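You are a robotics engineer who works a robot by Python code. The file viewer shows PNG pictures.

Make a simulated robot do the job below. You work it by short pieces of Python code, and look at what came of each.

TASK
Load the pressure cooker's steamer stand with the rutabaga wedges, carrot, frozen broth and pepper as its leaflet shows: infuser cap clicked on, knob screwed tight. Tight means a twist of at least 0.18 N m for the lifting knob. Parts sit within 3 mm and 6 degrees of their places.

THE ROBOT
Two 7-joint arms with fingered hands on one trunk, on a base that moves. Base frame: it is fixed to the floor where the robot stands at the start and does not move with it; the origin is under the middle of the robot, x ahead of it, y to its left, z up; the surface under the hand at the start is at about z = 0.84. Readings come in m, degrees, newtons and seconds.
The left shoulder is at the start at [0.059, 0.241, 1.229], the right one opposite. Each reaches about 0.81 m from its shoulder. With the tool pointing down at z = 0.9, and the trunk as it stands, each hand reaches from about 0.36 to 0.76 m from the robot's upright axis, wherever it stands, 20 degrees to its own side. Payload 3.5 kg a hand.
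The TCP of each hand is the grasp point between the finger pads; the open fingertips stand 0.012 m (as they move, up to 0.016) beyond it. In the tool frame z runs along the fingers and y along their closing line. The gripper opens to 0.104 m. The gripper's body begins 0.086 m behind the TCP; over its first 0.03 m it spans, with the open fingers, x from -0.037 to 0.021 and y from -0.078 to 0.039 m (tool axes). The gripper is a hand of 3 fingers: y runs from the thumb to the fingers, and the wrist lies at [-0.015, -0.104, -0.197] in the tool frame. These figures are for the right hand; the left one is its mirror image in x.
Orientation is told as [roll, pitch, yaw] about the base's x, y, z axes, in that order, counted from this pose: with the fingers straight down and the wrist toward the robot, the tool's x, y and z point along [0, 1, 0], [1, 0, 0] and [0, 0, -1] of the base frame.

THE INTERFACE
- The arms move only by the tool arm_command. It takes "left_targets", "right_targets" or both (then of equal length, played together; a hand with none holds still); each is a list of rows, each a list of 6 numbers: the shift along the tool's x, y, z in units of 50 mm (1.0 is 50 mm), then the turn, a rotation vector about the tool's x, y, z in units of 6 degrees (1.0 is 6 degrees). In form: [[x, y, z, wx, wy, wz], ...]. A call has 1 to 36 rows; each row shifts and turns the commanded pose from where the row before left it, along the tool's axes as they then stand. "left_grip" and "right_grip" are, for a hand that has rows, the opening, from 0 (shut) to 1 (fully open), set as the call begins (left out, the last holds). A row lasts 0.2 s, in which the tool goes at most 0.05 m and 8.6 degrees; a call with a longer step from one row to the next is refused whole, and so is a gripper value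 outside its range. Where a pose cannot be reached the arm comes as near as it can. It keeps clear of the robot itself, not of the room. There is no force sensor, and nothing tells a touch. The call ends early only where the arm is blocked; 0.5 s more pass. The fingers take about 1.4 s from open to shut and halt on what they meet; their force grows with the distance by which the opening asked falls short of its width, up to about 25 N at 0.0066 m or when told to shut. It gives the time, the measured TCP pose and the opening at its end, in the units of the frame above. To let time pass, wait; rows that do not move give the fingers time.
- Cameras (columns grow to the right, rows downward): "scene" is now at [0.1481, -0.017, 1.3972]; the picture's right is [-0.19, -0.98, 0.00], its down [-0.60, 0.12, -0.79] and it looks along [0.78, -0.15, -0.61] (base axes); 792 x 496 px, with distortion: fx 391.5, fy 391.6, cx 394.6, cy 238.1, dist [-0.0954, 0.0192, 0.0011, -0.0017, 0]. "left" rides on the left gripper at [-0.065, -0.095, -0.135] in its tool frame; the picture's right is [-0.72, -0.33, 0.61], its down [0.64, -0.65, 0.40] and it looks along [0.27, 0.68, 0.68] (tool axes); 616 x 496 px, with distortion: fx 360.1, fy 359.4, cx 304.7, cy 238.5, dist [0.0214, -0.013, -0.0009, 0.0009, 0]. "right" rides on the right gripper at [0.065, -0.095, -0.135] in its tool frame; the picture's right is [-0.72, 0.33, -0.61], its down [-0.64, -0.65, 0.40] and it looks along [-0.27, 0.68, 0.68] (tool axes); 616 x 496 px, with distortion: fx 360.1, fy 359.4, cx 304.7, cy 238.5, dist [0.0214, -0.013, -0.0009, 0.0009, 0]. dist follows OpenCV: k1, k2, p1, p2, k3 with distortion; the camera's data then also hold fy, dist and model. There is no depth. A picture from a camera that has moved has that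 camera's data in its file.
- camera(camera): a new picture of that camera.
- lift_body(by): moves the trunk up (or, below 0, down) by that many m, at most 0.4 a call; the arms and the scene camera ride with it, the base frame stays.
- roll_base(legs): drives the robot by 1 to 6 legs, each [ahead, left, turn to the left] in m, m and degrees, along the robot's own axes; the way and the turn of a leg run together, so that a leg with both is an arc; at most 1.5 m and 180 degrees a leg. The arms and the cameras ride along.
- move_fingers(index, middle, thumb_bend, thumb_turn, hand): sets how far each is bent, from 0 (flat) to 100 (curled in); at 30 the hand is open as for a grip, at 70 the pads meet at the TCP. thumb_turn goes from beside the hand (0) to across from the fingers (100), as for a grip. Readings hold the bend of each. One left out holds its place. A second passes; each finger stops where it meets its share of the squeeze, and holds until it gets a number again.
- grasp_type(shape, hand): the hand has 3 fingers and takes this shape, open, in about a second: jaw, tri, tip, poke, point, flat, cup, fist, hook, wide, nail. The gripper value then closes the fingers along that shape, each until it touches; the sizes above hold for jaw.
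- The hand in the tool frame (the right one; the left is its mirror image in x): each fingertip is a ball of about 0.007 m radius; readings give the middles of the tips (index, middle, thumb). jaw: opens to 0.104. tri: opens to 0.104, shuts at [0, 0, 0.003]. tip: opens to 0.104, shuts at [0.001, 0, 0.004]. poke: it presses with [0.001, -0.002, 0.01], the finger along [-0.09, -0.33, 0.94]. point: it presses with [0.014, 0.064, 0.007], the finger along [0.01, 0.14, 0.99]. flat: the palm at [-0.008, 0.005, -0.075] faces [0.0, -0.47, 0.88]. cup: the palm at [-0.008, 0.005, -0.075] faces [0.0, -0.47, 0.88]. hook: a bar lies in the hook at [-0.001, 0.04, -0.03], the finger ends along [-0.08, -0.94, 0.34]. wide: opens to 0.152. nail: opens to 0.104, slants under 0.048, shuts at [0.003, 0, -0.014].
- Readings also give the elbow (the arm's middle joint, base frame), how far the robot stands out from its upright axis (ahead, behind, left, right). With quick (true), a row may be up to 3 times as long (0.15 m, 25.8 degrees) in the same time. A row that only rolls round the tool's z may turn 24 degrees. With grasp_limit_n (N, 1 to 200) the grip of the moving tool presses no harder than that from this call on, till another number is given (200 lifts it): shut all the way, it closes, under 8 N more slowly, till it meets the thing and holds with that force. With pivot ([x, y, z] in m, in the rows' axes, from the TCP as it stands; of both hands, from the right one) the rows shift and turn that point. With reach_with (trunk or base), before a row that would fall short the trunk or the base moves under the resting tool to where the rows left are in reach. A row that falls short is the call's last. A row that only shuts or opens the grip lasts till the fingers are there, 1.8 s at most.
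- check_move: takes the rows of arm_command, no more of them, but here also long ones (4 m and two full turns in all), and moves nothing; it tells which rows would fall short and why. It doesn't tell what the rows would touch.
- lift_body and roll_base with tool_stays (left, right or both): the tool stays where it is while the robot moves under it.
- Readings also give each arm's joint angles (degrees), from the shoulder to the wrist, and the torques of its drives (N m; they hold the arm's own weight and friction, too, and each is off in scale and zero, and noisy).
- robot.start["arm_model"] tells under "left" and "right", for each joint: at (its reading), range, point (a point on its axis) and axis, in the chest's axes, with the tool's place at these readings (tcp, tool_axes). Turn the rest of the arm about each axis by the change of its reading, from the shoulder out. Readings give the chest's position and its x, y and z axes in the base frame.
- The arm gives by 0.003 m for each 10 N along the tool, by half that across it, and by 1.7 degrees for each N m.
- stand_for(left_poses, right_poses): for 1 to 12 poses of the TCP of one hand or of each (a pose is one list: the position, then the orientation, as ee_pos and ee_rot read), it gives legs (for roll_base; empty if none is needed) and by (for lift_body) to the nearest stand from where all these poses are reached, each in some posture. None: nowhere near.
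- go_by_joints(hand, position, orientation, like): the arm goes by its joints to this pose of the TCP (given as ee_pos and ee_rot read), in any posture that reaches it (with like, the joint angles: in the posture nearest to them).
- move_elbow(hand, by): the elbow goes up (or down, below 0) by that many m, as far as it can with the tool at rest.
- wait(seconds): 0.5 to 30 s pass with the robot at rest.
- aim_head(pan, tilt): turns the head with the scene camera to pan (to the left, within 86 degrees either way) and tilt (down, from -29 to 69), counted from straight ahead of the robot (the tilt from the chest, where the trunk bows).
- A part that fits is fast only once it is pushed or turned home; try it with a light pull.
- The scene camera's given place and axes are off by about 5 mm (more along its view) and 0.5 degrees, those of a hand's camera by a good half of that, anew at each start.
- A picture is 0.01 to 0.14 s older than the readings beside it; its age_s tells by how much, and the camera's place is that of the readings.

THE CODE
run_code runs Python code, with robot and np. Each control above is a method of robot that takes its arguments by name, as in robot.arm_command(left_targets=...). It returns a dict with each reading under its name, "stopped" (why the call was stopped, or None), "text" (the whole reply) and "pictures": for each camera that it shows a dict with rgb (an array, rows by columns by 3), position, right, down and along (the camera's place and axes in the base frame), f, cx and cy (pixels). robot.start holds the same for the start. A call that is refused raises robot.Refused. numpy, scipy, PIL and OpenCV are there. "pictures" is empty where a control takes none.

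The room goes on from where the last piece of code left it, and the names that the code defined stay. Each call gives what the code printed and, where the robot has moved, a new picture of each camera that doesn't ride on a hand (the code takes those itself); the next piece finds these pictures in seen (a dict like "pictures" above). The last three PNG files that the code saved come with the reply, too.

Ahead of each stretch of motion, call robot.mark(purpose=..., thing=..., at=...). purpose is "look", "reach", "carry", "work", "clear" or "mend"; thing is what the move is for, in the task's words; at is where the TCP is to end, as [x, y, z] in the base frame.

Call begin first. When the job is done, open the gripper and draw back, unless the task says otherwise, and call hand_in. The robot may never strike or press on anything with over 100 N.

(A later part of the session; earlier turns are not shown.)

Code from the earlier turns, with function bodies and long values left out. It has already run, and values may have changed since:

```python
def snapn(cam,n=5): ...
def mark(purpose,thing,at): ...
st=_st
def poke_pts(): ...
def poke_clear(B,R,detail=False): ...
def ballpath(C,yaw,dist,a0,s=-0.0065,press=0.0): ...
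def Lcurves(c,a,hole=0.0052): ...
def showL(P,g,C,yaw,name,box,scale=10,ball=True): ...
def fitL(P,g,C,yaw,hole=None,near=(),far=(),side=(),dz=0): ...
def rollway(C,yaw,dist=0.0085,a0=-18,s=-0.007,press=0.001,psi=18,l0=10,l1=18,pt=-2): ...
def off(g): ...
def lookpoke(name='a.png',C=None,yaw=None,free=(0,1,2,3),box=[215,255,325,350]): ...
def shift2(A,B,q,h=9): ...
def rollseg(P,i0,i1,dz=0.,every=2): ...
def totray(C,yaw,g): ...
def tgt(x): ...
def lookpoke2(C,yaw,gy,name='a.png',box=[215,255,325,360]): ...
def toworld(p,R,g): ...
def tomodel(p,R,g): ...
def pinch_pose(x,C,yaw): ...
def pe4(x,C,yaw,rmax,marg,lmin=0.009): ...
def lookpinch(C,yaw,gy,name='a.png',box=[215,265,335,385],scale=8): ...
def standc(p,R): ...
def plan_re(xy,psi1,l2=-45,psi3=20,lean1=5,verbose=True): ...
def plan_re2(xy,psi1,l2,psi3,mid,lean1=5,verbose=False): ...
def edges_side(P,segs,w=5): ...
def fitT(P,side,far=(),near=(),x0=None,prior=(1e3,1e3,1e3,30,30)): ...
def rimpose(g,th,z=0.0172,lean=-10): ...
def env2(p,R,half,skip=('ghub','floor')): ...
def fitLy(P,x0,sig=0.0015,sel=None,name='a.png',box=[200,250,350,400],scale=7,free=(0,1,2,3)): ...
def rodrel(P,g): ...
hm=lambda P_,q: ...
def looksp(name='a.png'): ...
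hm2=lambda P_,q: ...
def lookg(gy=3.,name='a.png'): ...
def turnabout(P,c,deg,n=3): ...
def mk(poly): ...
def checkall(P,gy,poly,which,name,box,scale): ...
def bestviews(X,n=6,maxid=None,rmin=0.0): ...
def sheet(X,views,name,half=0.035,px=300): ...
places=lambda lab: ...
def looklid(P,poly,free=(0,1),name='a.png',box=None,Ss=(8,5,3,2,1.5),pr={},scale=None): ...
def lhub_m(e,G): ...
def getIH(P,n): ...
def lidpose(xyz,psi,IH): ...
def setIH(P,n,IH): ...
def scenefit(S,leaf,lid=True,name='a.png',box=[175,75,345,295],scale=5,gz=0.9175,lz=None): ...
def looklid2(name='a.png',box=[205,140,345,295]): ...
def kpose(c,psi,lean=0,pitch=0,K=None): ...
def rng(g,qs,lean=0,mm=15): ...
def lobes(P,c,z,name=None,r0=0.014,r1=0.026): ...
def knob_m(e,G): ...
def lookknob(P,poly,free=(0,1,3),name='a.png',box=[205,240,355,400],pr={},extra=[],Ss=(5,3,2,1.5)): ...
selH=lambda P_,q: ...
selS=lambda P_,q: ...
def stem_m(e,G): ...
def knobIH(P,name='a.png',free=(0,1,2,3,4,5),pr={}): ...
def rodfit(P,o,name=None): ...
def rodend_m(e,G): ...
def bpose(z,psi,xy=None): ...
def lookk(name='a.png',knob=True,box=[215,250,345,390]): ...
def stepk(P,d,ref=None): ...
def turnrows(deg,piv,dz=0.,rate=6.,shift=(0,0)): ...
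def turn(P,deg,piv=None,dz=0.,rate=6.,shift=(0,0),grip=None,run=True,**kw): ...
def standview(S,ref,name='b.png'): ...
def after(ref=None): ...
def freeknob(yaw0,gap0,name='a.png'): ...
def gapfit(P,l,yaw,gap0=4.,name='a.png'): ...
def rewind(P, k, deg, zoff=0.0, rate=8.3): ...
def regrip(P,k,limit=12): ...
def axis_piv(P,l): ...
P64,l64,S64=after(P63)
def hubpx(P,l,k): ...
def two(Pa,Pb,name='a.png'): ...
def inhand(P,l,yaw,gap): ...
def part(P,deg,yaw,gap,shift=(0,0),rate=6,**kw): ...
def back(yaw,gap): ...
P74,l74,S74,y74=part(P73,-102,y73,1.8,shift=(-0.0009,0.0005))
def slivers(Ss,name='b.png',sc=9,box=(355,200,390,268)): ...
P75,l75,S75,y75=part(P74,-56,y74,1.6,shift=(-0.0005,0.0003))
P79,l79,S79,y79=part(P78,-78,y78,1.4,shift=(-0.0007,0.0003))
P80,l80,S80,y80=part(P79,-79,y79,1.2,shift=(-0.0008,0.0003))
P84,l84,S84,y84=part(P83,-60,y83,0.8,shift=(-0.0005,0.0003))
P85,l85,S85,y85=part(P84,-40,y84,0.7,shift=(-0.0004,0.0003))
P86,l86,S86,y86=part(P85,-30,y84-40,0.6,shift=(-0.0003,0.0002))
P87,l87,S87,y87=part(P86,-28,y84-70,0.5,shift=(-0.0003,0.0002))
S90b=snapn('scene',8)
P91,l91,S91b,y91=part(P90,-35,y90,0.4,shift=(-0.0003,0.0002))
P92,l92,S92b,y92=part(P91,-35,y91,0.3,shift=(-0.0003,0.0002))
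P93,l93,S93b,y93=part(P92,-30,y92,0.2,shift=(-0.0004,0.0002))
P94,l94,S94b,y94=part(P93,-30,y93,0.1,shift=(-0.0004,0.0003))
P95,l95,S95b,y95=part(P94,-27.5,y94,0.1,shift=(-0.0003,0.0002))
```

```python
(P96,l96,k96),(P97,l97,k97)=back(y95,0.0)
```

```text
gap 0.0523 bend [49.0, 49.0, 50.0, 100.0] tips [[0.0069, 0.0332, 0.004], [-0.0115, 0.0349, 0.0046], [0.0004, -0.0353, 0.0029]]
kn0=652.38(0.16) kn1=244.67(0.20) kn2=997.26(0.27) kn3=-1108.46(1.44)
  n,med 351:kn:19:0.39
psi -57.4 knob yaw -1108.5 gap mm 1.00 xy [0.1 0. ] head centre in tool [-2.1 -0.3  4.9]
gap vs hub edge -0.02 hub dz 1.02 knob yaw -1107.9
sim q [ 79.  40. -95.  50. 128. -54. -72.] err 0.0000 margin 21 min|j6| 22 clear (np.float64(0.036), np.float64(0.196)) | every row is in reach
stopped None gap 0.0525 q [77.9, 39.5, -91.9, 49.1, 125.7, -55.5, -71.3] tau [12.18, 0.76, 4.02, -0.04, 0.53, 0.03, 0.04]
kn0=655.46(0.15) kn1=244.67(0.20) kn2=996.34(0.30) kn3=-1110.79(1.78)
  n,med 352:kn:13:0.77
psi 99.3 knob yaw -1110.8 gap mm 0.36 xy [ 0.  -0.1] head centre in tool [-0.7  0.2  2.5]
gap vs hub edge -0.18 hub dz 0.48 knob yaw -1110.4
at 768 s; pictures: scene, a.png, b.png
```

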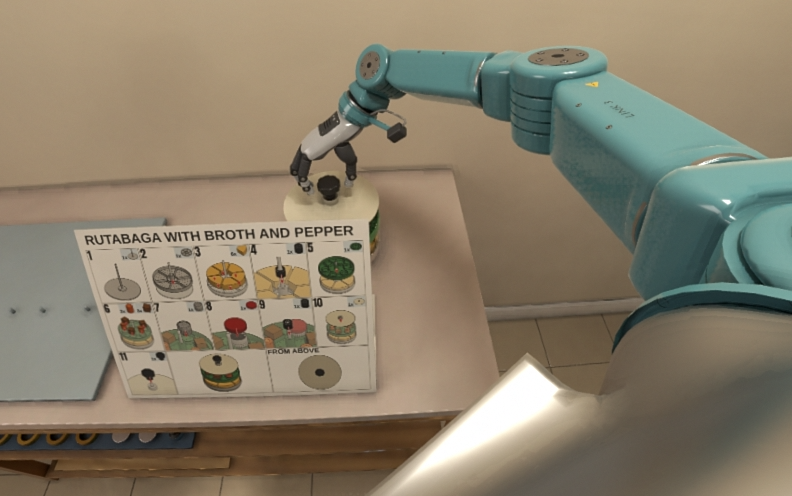

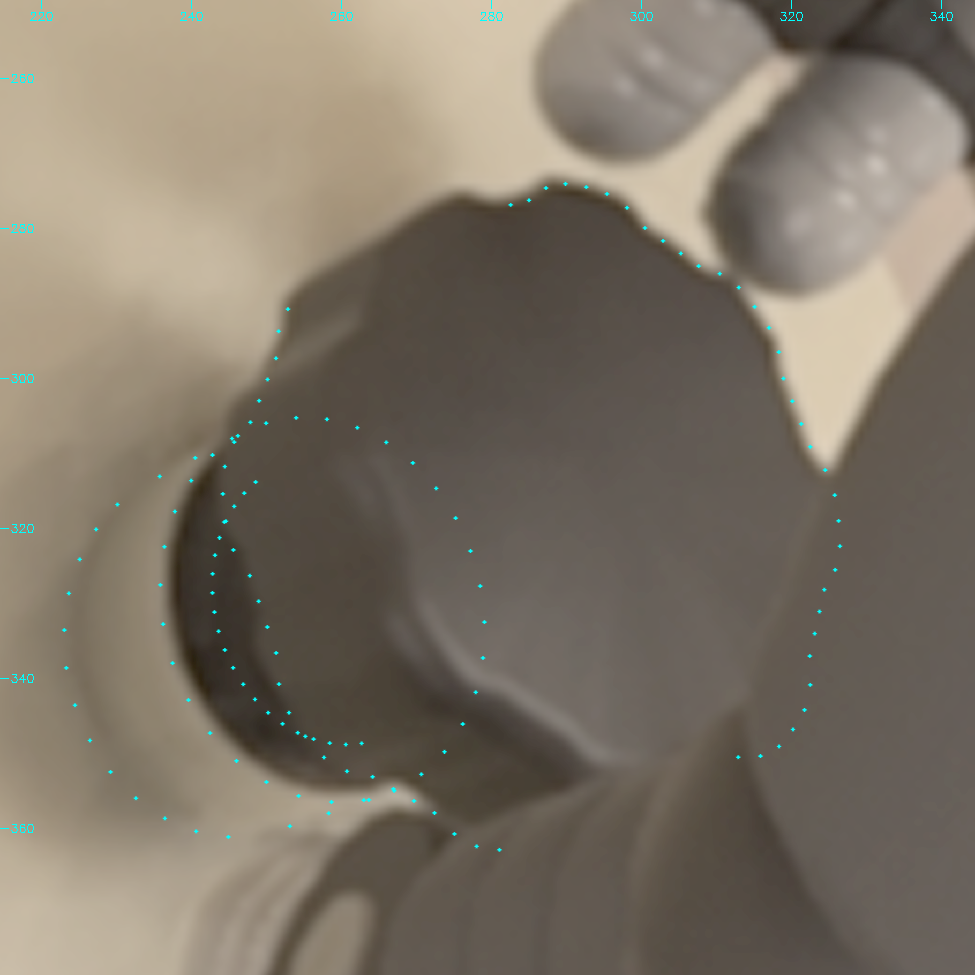

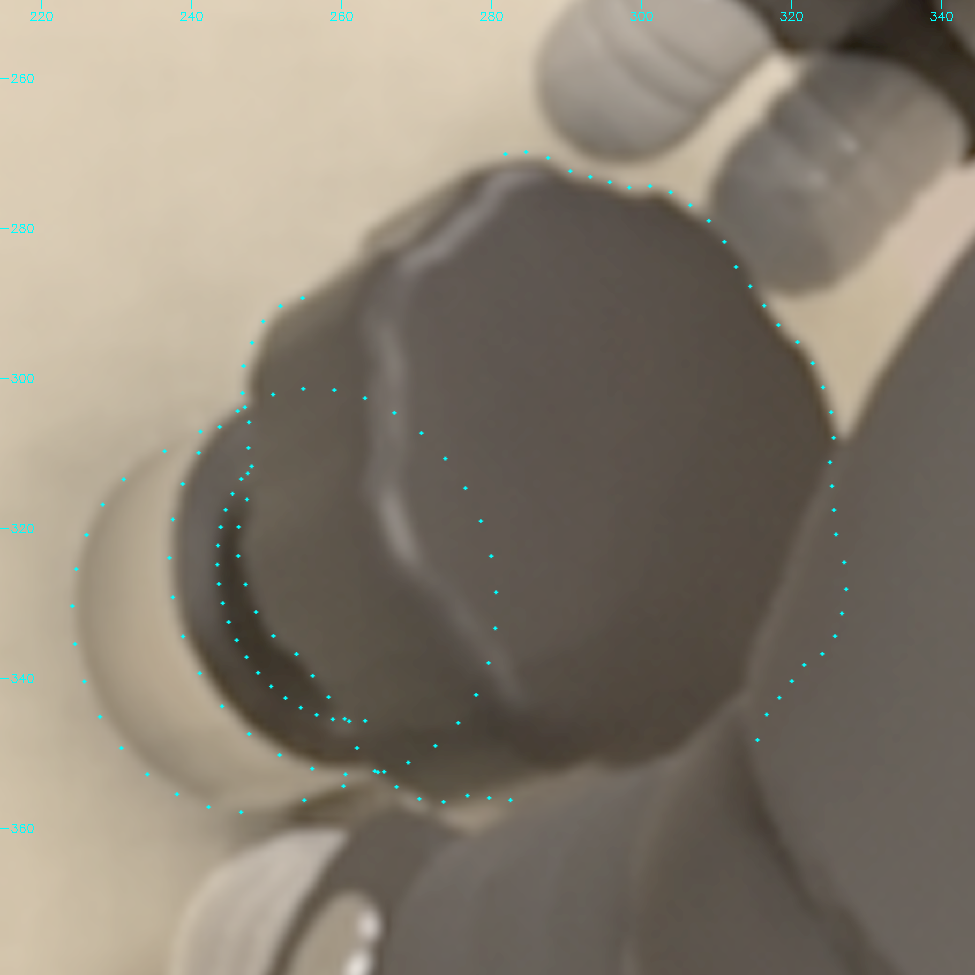

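```python
mark('work','knob',[0.654,0.245,1.024])
P98,l98=regrip(P97,k97,12); y98=inhand(P98,l98,k97[3],0.3); print(axis_piv(P98,l98)*1000, st['right_joint torques'])
S98b=snapn('scene',8)
P99,l99,S99b,y99=part(P98,-35,y98,0.2,shift=(-0.0003,0.0002))
slivers([S90b,S98b,S91b,S99b])
```

```text
gap 0.0341 [[0.0061, 0.0233, 0.0041], [-0.0117, 0.0241, 0.0041], [0.0, -0.0258, 0.0032]]
ld0=655.17(0.14) ld1=244.33(0.23) ld2=978.57(0.63) ld4=0.16(0.27) ld5=0.18(0.29)
  n,med 353:ld:31:0.12
psi 99.4 knob bottom (by hand) minus hub top [-0.6  0.3  0.1]
psi 99.4 knob yaw -1109.4 in hand -1208.8
[-1.9645 -1.2724 28.0224] [11.92, 1.85, 4.24, 0.11, 0.39, 0.06, 0.08]
sim q [  91.   47. -116.   77.   96.  -26.   -2.] err 0.0000 margin 31 min|j6| 25 clear (np.float64(0.049), np.float64(0.211)) | every row is in reach
stopped None gap 0.0337 q [92.3, 46.2, -119.0, 76.1, 98.2, -23.6, -2.9] tau [12.33, -0.06, 4.57, -0.98, -0.21, 0.42, 0.04]
ld0=655.25(0.08) ld1=244.41(0.17) ld2=978.04(0.25) ld4=0.35(0.16) ld5=-0.09(0.27)
  n,med 355:ld:35:0.13
psi 64.7 knob bottom (by hand) minus hub top [-0.3  1.1  0.3]
psi 64.7 knob yaw -1143.3 in hand -1208.0
axis in tool [-2.1 -1.8 28. ] tips [[0.0062, 0.0218, 0.0041], [-0.0103, 0.0236, 0.0042], [0.0, -0.0258, 0.0032]]
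at 771 s; pictures: scene, a.png, b.png
```

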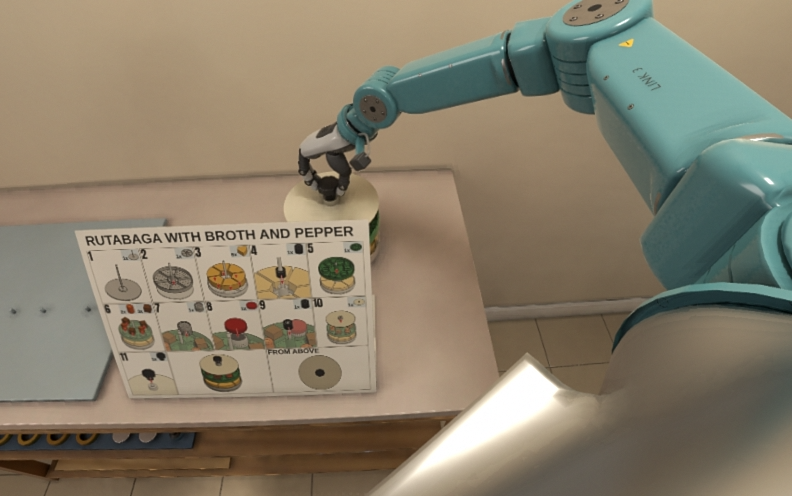

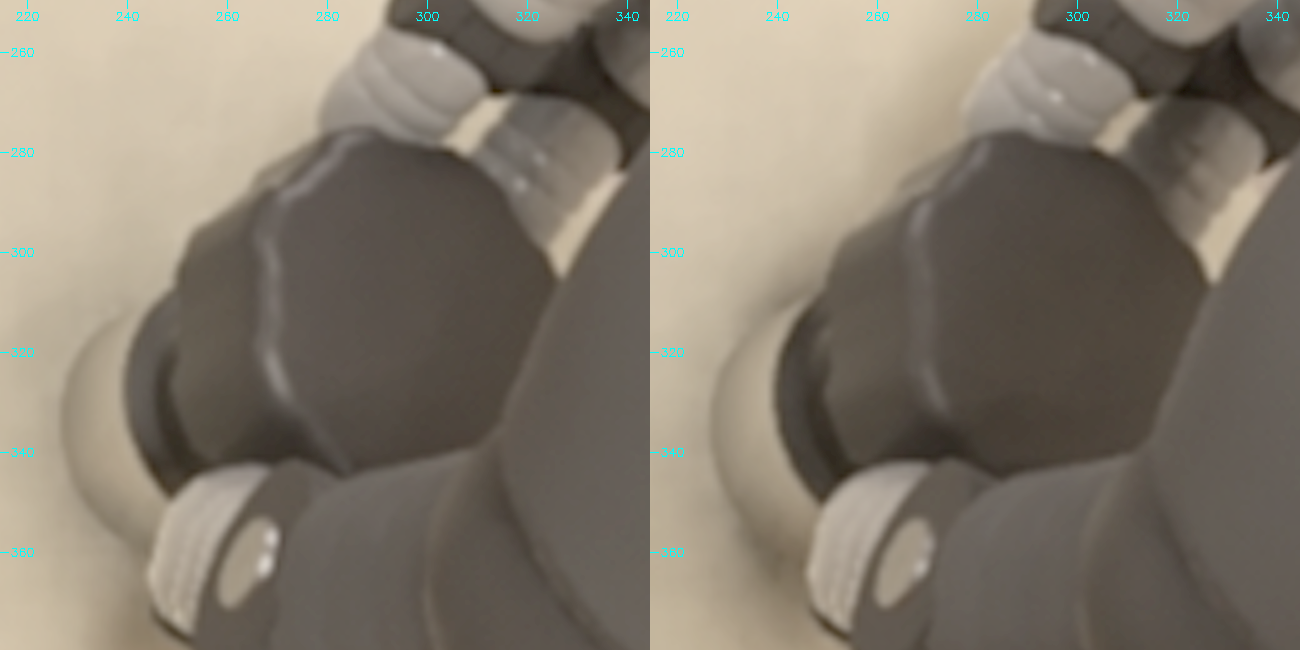

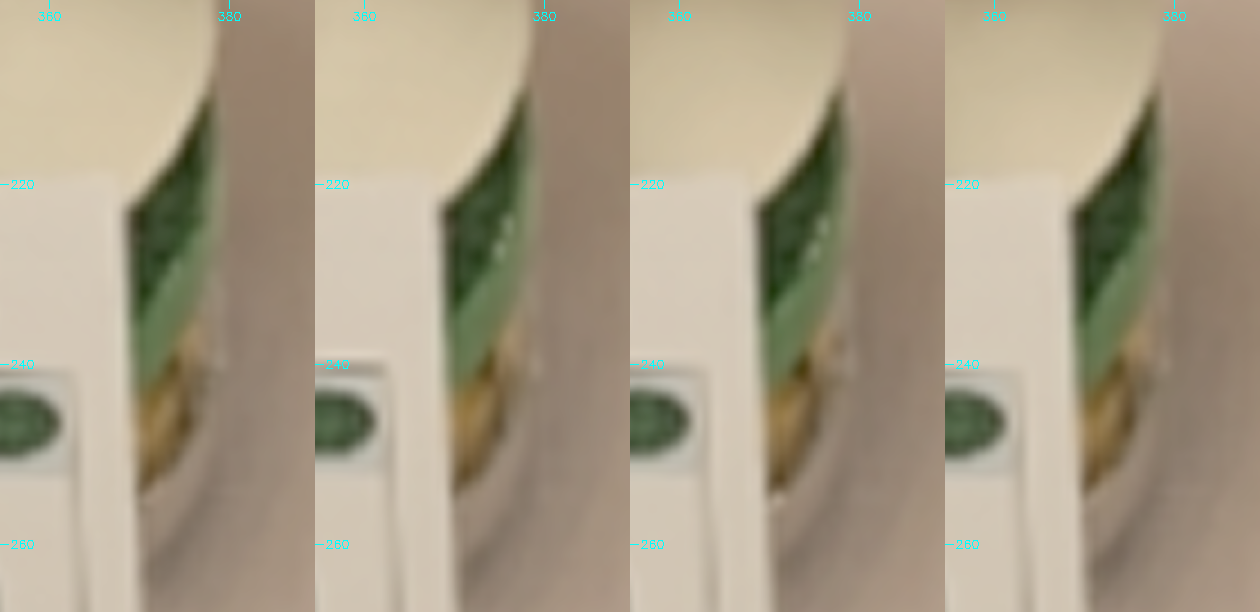

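```python
PA0,lA0,SA0,yA0=part(P99,-35,y99,0.1,shift=(-0.0003,0.0002))
slivers([S79,S84,S92b,SA0])
```

```text
sim q [  95.   43. -122.   86.   51.  -42.   75.] err 0.0000 margin 19 min|j6| 21 clear (np.float64(0.035), np.float64(0.193)) | every row is in reach
stopped None gap 0.0331 q [91.6, 43.9, -116.1, 85.7, 49.9, -44.1, 72.0] tau [10.84, 1.23, 4.67, -0.32, -0.43, -0.29, 0.06]
ld0=653.72(0.15) ld1=244.47(0.17) ld2=979.80(0.32) ld4=0.27(0.19) ld5=-0.19(0.28)
  n,med 357:ld:35:0.10
psi 29.5 knob bottom (by hand) minus hub top [0.8 1.2 0.2]
psi 29.5 knob yaw -1181.2 in hand -1210.6
axis in tool [-2.1 -2.3 28. ] tips [[0.0062, 0.0218, 0.0041], [-0.0109, 0.0241, 0.0045], [0.0, -0.0258, 0.0032]]
at 773 s; pictures: scene, a.png, b.png
```

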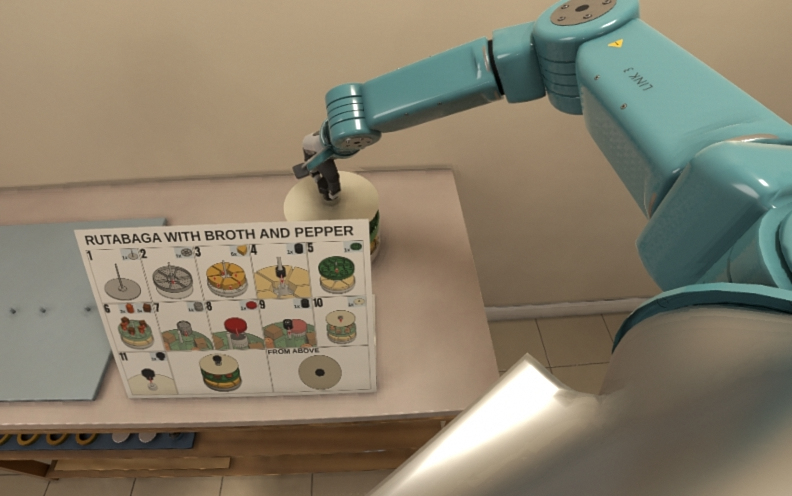

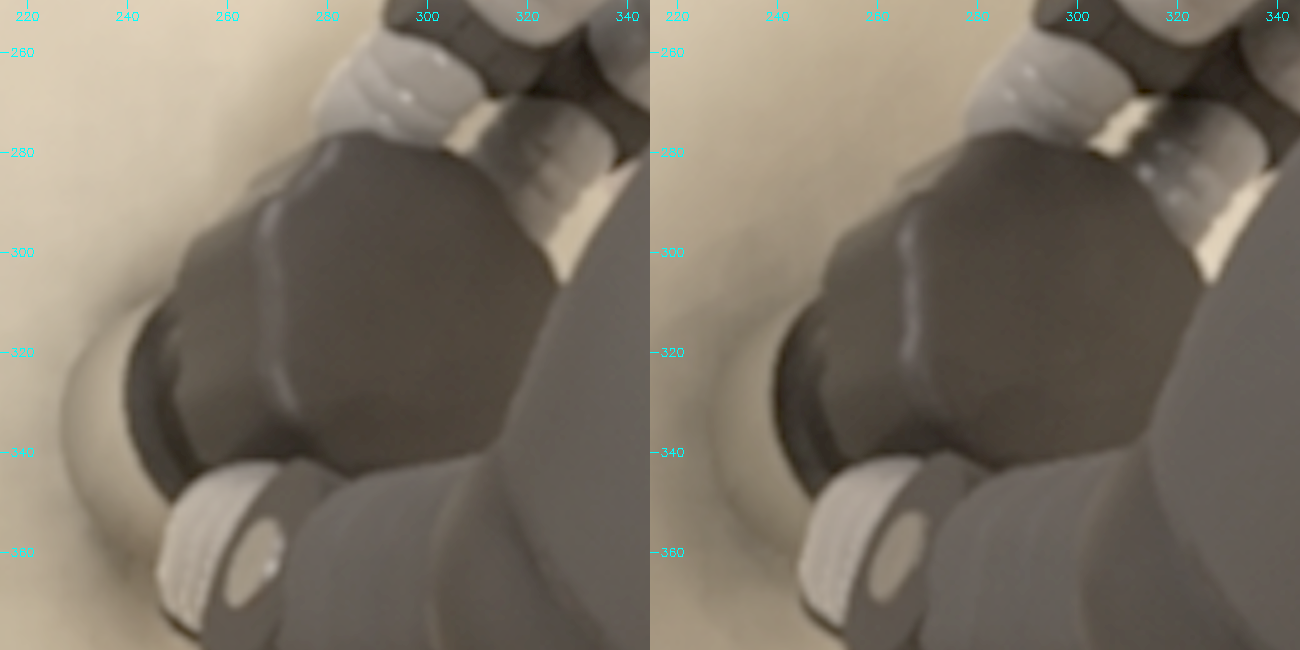

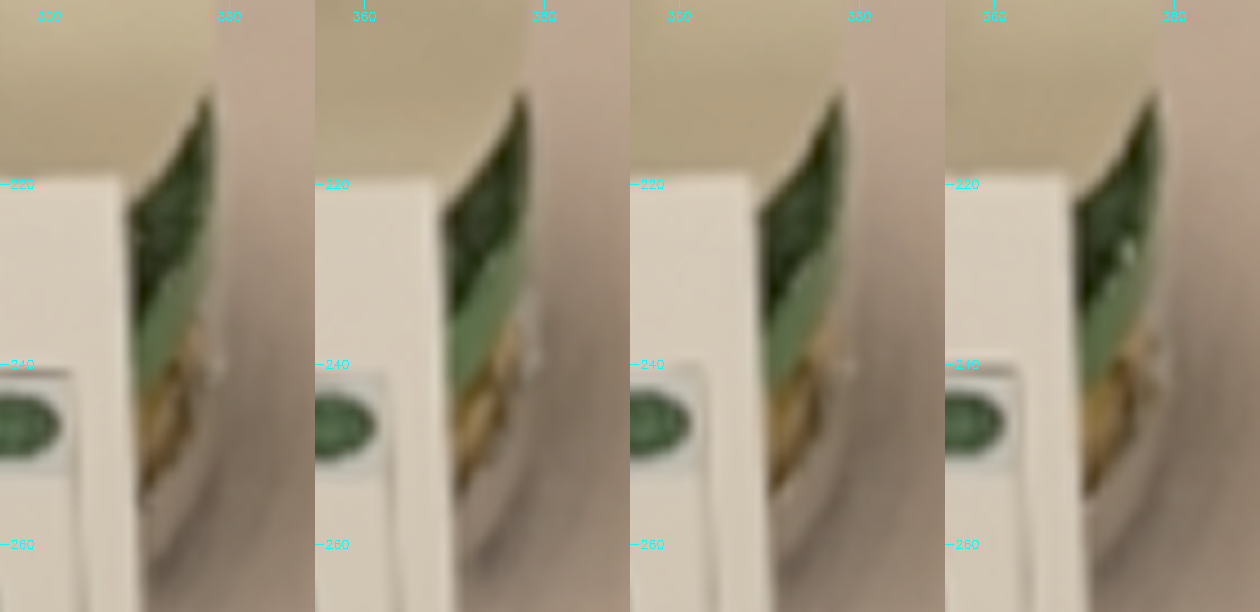

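```python
PA1,lA1,SA1,yA1=part(PA0,-30,y99-35,0.0,shift=(-0.0004,0.0002))
slivers([S74,S85,S93b,SA1])
```

```text
sim q [  90.   36. -113.   82.   49.  -67.   98.] err 0.0000 margin 30 min|j6| 44 clear (np.float64(0.037), np.float64(0.192)) | every row is in reach
stopped None gap 0.0331 q [89.3, 35.6, -112.8, 81.4, 49.3, -66.8, 98.5] tau [10.5, -0.3, 4.04, -0.27, 0.07, -0.39, 0.02]
ld0=654.38(0.18) ld1=245.29(0.10) ld2=977.18(0.30) ld4=0.01(0.25) ld5=-0.27(0.20)
  n,med 359:ld:34:0.10
psi -0.5 knob bottom (by hand) minus hub top [0.8 1.  0.2]
psi -0.5 knob yaw -1213.2 in hand -1212.7
axis in tool [-2.6 -1.9 28. ] tips [[0.0062, 0.0218, 0.0041], [-0.0109, 0.0241, 0.0045], [-0.0007, -0.0249, 0.0036]]
at 775 s; pictures: scene, a.png, b.png
```

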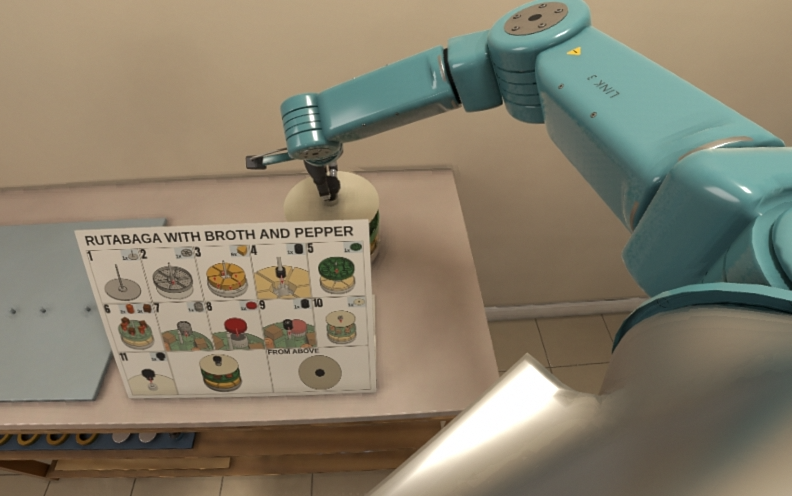

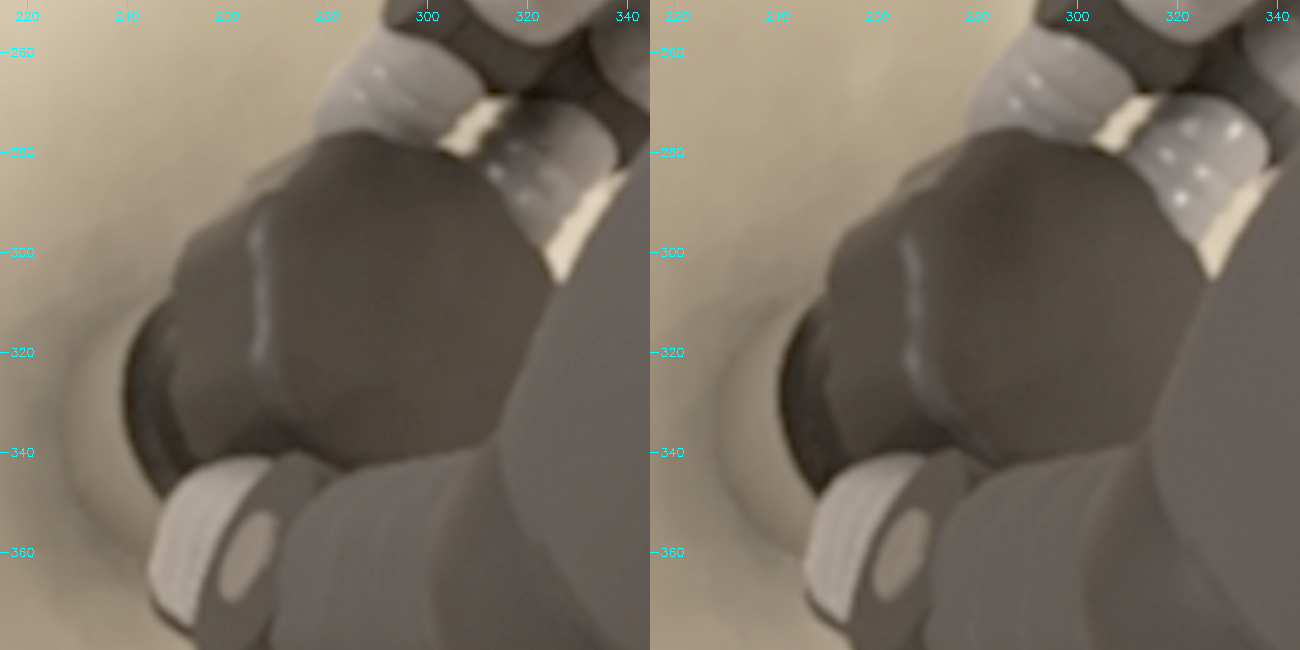

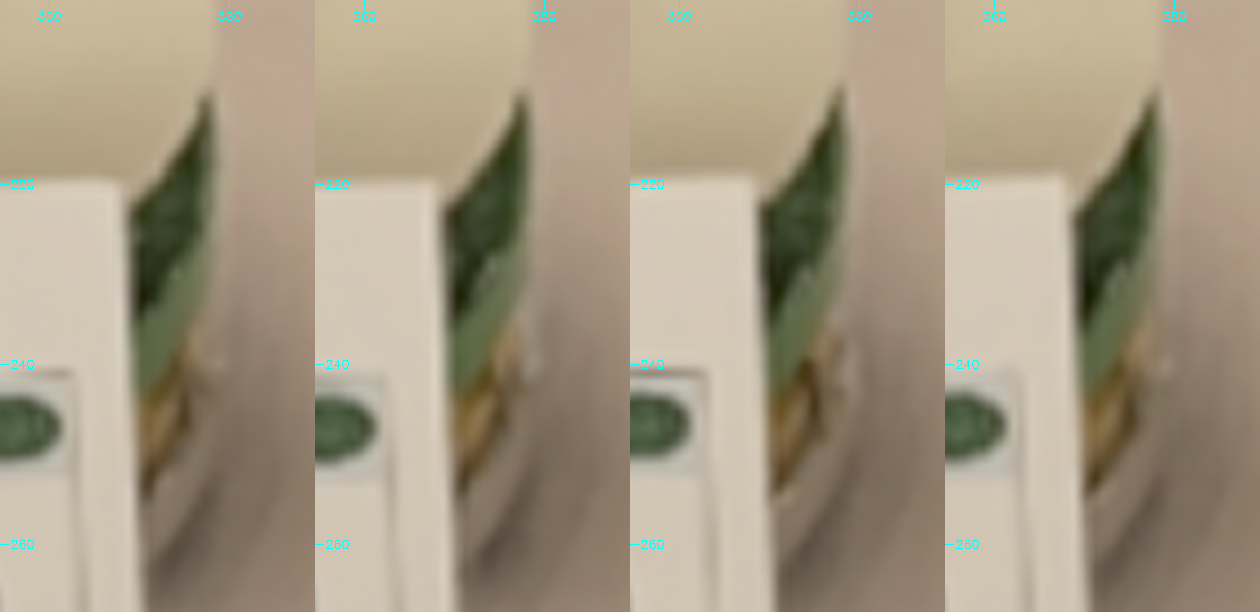

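```python
PA2,lA2,SA2,yA2=part(PA1,-30,y99-65,0.0,shift=(-0.0004,0.0002))
slivers([SA1,S86,S94b,SA2])
```

```text
sim q [  86.   25. -109.   66.   58.  -84.  115.] err 0.0001 margin 31 min|j6| 66 clear (np.float64(0.052), np.float64(0.185)) | every row is in reach
stopped None gap 0.0331 q [86.0, 24.8, -108.8, 65.8, 57.1, -83.6, 115.2] tau [12.34, -0.16, 3.97, -0.05, 0.05, -0.6, -0.01]
ld0=650.97(0.19) ld1=245.46(0.09) ld2=978.21(0.28) ld4=-0.16(0.30) ld5=-0.30(0.17)
  n,med 361:ld:32:0.13
psi -30.3 knob bottom (by hand) minus hub top [1.  0.2 0.4]
psi -30.3 knob yaw -1246.4 in hand -1216.0
axis in tool [-2.4 -1.8 28. ] tips [[0.0073, 0.0234, 0.0044], [-0.0109, 0.0241, 0.0045], [0.0011, -0.0256, 0.0026]]
at 776 s; pictures: scene, a.png, b.png
```

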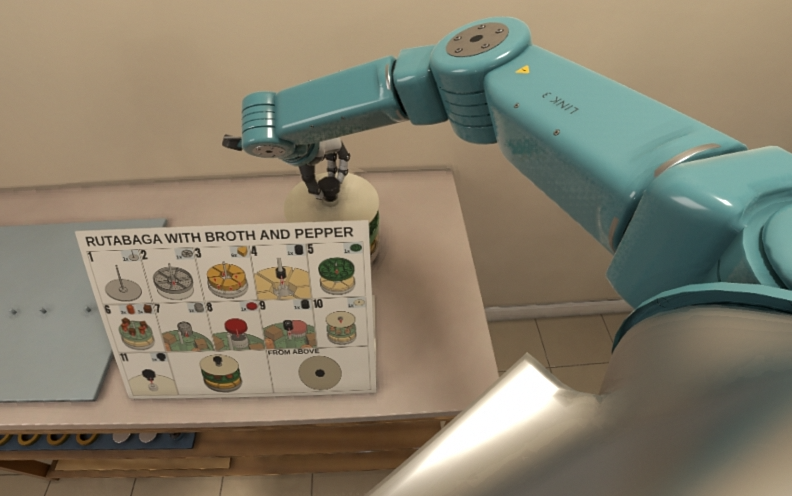

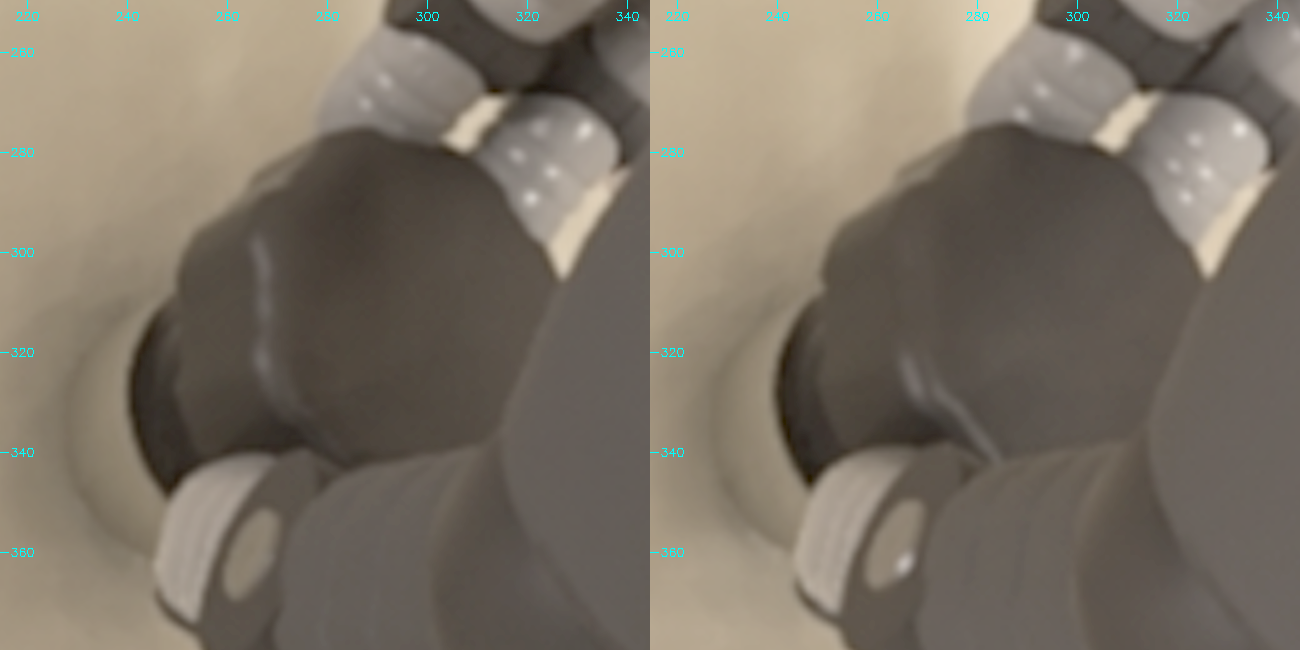

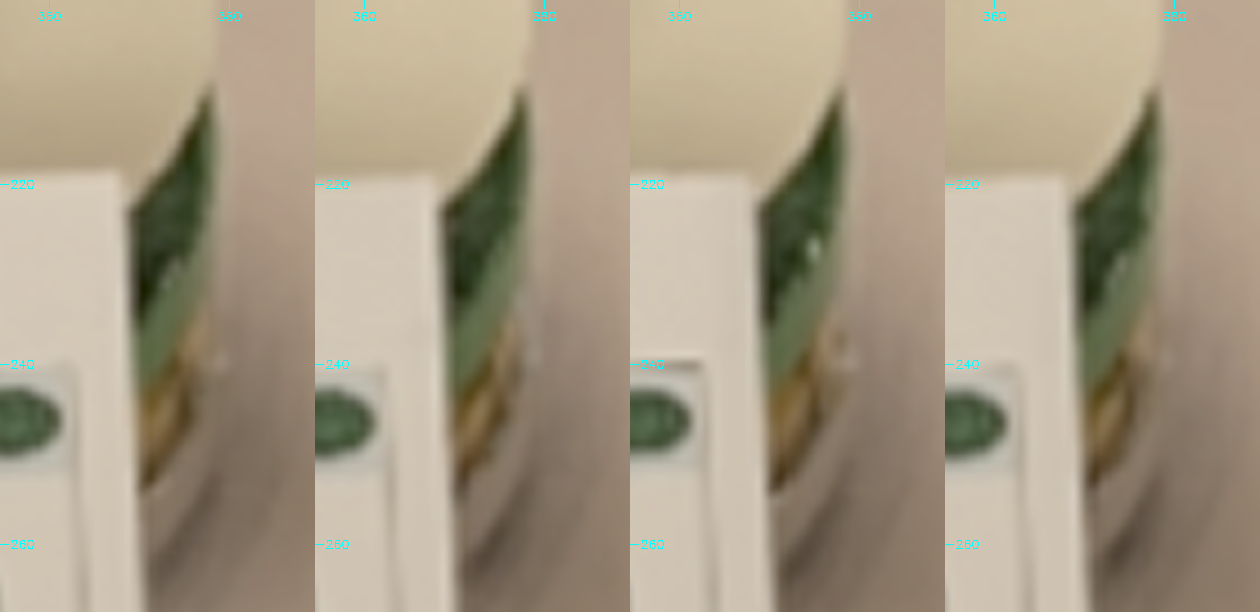

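```python
PA3,lA3,SA3,yA3=part(PA2,-27.5,y99-95,0.0,shift=(-0.0002,0.0001))
slivers([S80,S87,S95b,SA3])
```

```text
sim q [  83.   13. -105.   41.   65.  -94.  124.] err 0.0001 margin 20 min|j6| 83 clear (np.float64(0.063), np.float64(0.193)) | every row is in reach
stopped None gap 0.0328 q [81.6, 11.4, -103.1, 37.7, 63.2, -94.0, 122.9] tau [11.9, -1.21, 2.65, -0.21, 0.45, -0.99, -0.05]
ld0=651.08(0.16) ld1=245.60(0.13) ld2=978.24(0.30) ld4=-0.25(0.26) ld5=-0.30(0.22)
  n,med 363:ld:32:0.10
psi -58.1 knob bottom (by hand) minus hub top [ 1.3 -0.4  0.2]
psi -58.1 knob yaw -1272.9 in hand -1214.8
axis in tool [-2.7 -2.  28. ] tips [[0.0073, 0.0234, 0.0044], [-0.0109, 0.0241, 0.0045], [0.0011, -0.0256, 0.0026]]
at 778 s; pictures: scene, a.png, b.png
```

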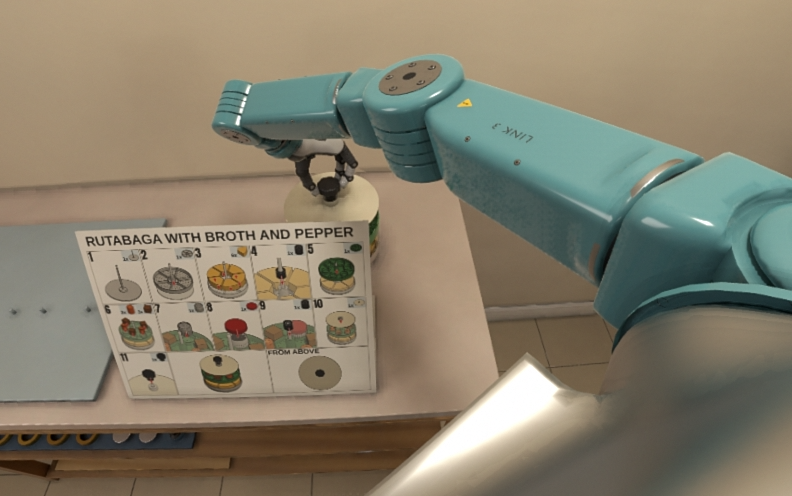

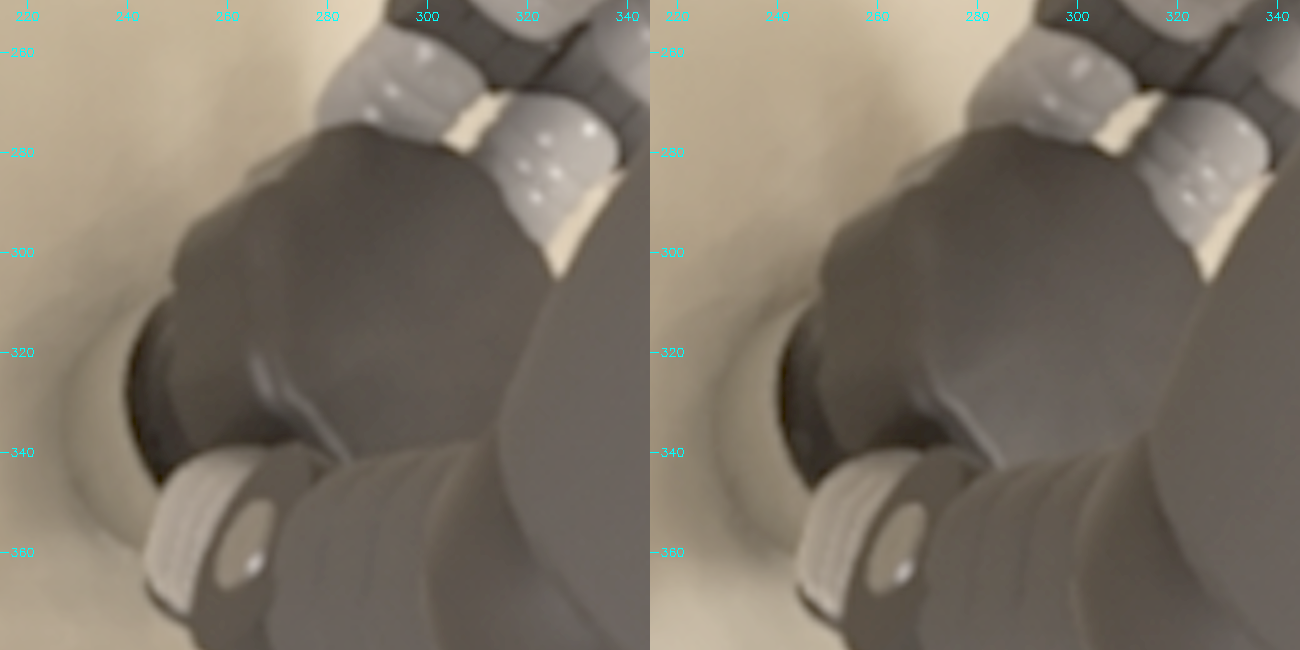

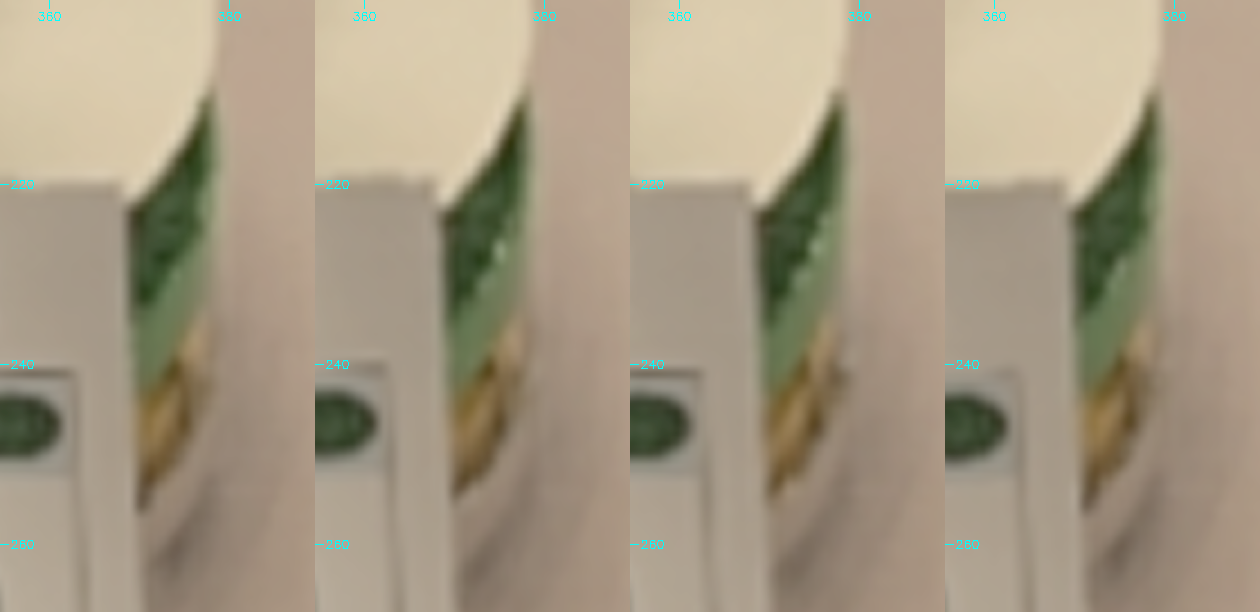

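```python
(PA4,lA4,kA4),(PA5,lA5,kA5)=back(y99-122,-0.5)
```

```text
gap 0.0533 bend [49.0, 50.0, 50.0, 100.0] tips [[0.0064, 0.0342, 0.0035], [-0.0111, 0.0342, 0.0027], [0.0, -0.0347, 0.0036]]
kn0=652.86(0.14) kn1=246.22(0.20) kn2=996.41(0.29) kn3=-1267.62(1.24)
  n,med 365:kn:13:0.36
psi -57.9 knob yaw -1267.6 gap mm 0.60 xy [0.1 0. ] head centre in tool [-1.2  0.1  2.4]
gap vs hub edge -0.48 hub dz 1.00 knob yaw -1267.7
sim q [ 78.  39. -93.  48. 127. -55. -73.] err 0.0000 margin 20 min|j6| 23 clear (np.float64(0.034), np.float64(0.196)) | every row is in reach
stopped None gap 0.0537 q [76.6, 38.7, -90.0, 47.7, 125.2, -56.2, -72.8] tau [12.63, 1.95, 3.32, 0.42, 0.36, 0.12, 0.08]
kn0=656.32(0.14) kn1=244.65(0.19) kn2=996.18(0.26) kn3=-1268.95(1.42)
  n,med 366:kn:21:0.24
psi 100.2 knob yaw -1269.0 gap mm -0.31 xy [ 0.1 -0.1] head centre in tool [-1.3 -2.9  2.1]
gap vs hub edge -0.95 hub dz 0.54 knob yaw -1269.8
at 784 s; pictures: scene, a.png, b.png
```

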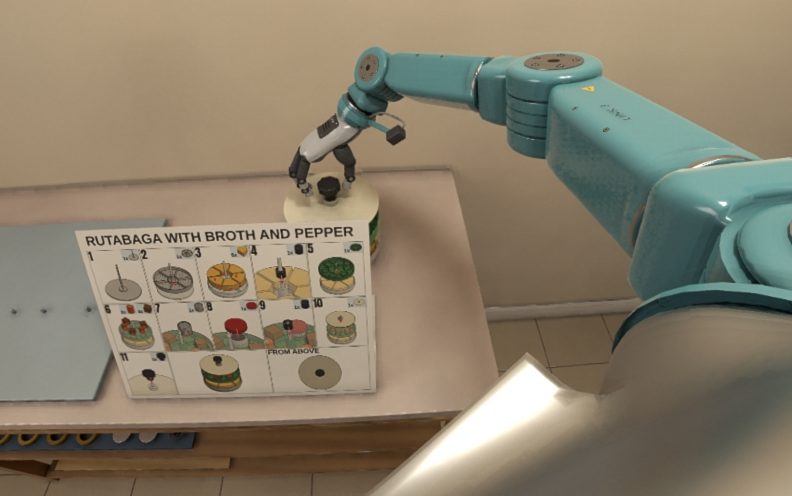

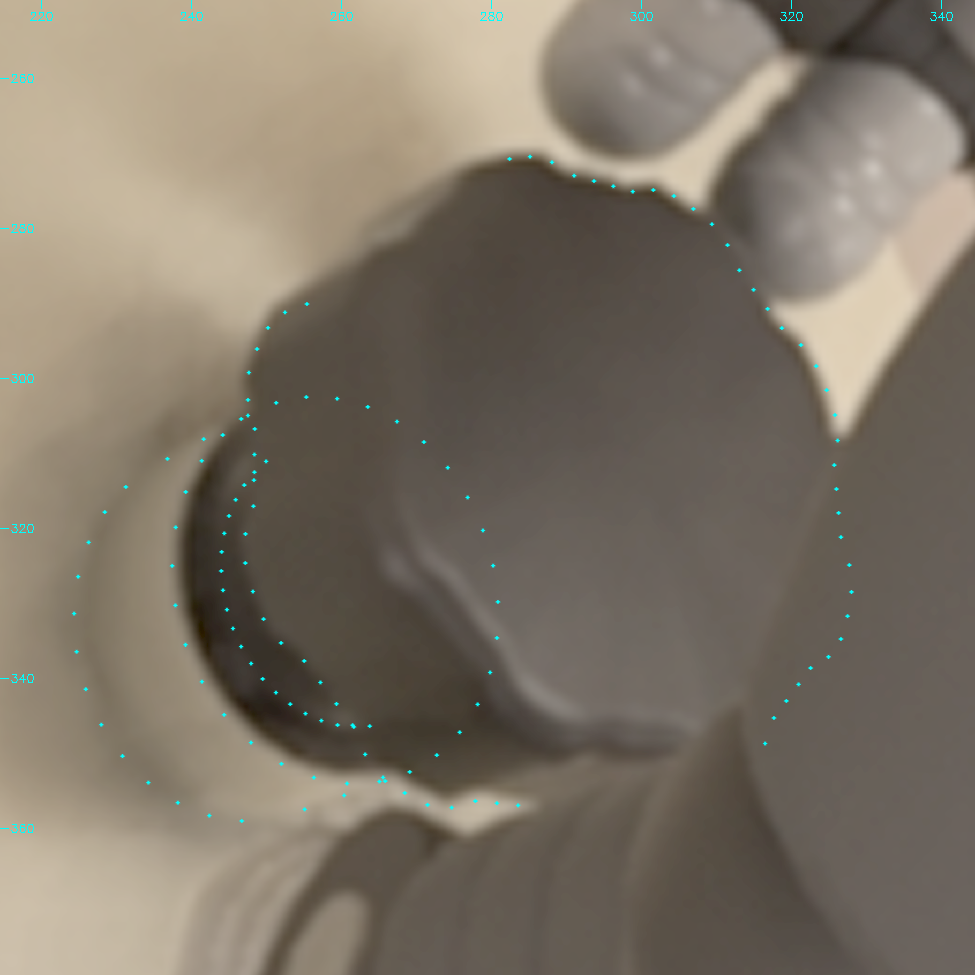

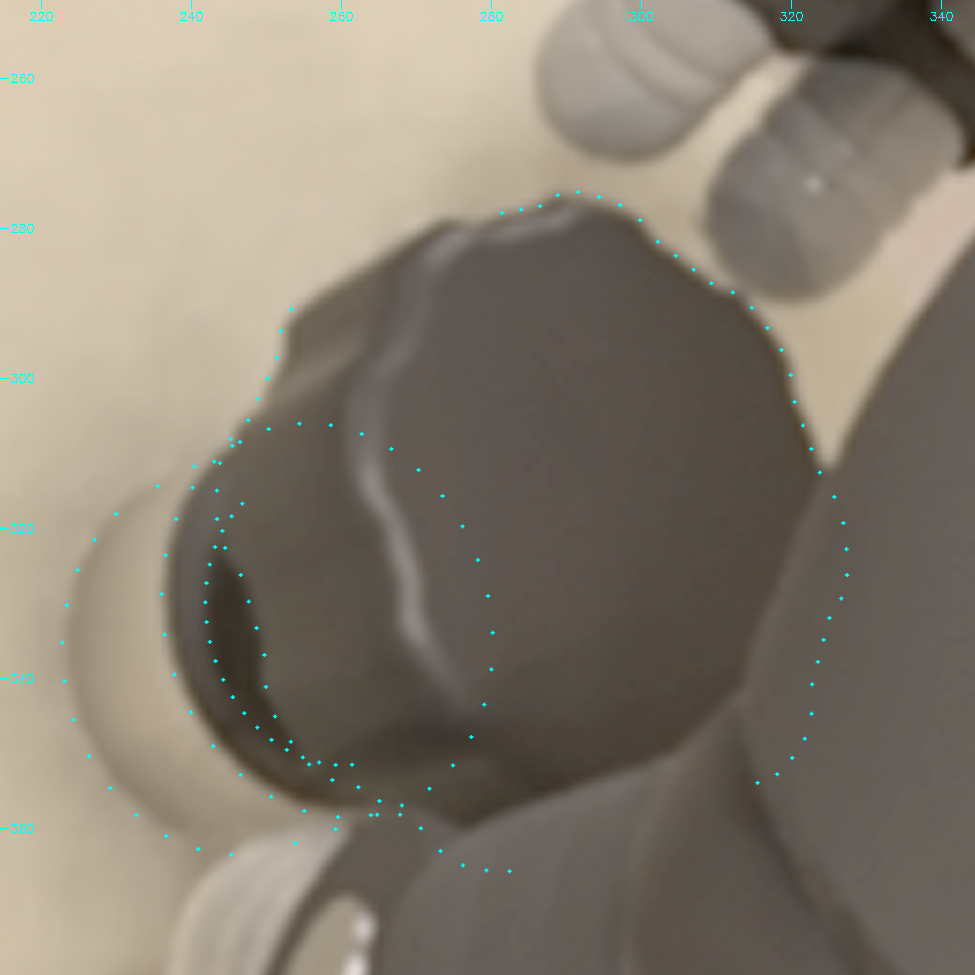

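```python
mark('work','knob',[0.654,0.245,1.024])
PA6,lA6=regrip(PA5,kA5,12); yA6=inhand(PA6,lA6,kA5[3],-0.2); print(axis_piv(PA6,lA6)*1000, st['right_joint torques'])
SA6=snapn('scene',8)
PA7,lA7,SA7,yA7=part(PA6,-35,yA6,-0.3,shift=(-0.0003,0.0002))
slivers([S98b,SA6,S99b,SA7])
```

```text
gap 0.0348 [[0.0057, 0.0245, 0.0038], [-0.0119, 0.0238, 0.0044], [-0.0004, -0.0252, 0.0028]]
ld0=655.11(0.15) ld1=245.47(0.24) ld2=978.50(0.66) ld4=0.13(0.28) ld5=0.21(0.29)
  n,med 367:ld:31:0.14
psi 100.0 knob bottom (by hand) minus hub top [ 0.4  0.3 -0.9]
psi 100.0 knob yaw -1269.4 in hand -1369.3
[-1.0062 -1.0705 28.0086] [11.9, 2.14, 3.97, 0.24, 0.38, 0.12, 0.01]
sim q [  89.   47. -113.   76.   96.  -26.   -4.] err 0.0000 margin 33 min|j6| 26 clear (np.float64(0.048), np.float64(0.211)) | every row is in reach
stopped None gap 0.0342 q [91.0, 46.9, -116.4, 75.7, 99.0, -25.0, -5.3] tau [12.63, 0.56, 4.83, -1.03, -0.17, 0.38, 0.04]
ld0=655.53(0.08) ld1=245.58(0.18) ld2=977.62(0.24) ld4=0.43(0.16) ld5=-0.00(0.27)
  n,med 369:ld:34:0.13
psi 65.2 knob bottom (by hand) minus hub top [ 0.3  0.4 -0. ]
psi 65.2 knob yaw -1304.0 in hand -1369.2
axis in tool [-1.3 -1.5 28. ] tips [[0.0062, 0.0224, 0.0041], [-0.0118, 0.0244, 0.0037], [-0.0004, -0.0252, 0.0028]]
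at 788 s; pictures: scene, a.png, b.png
```

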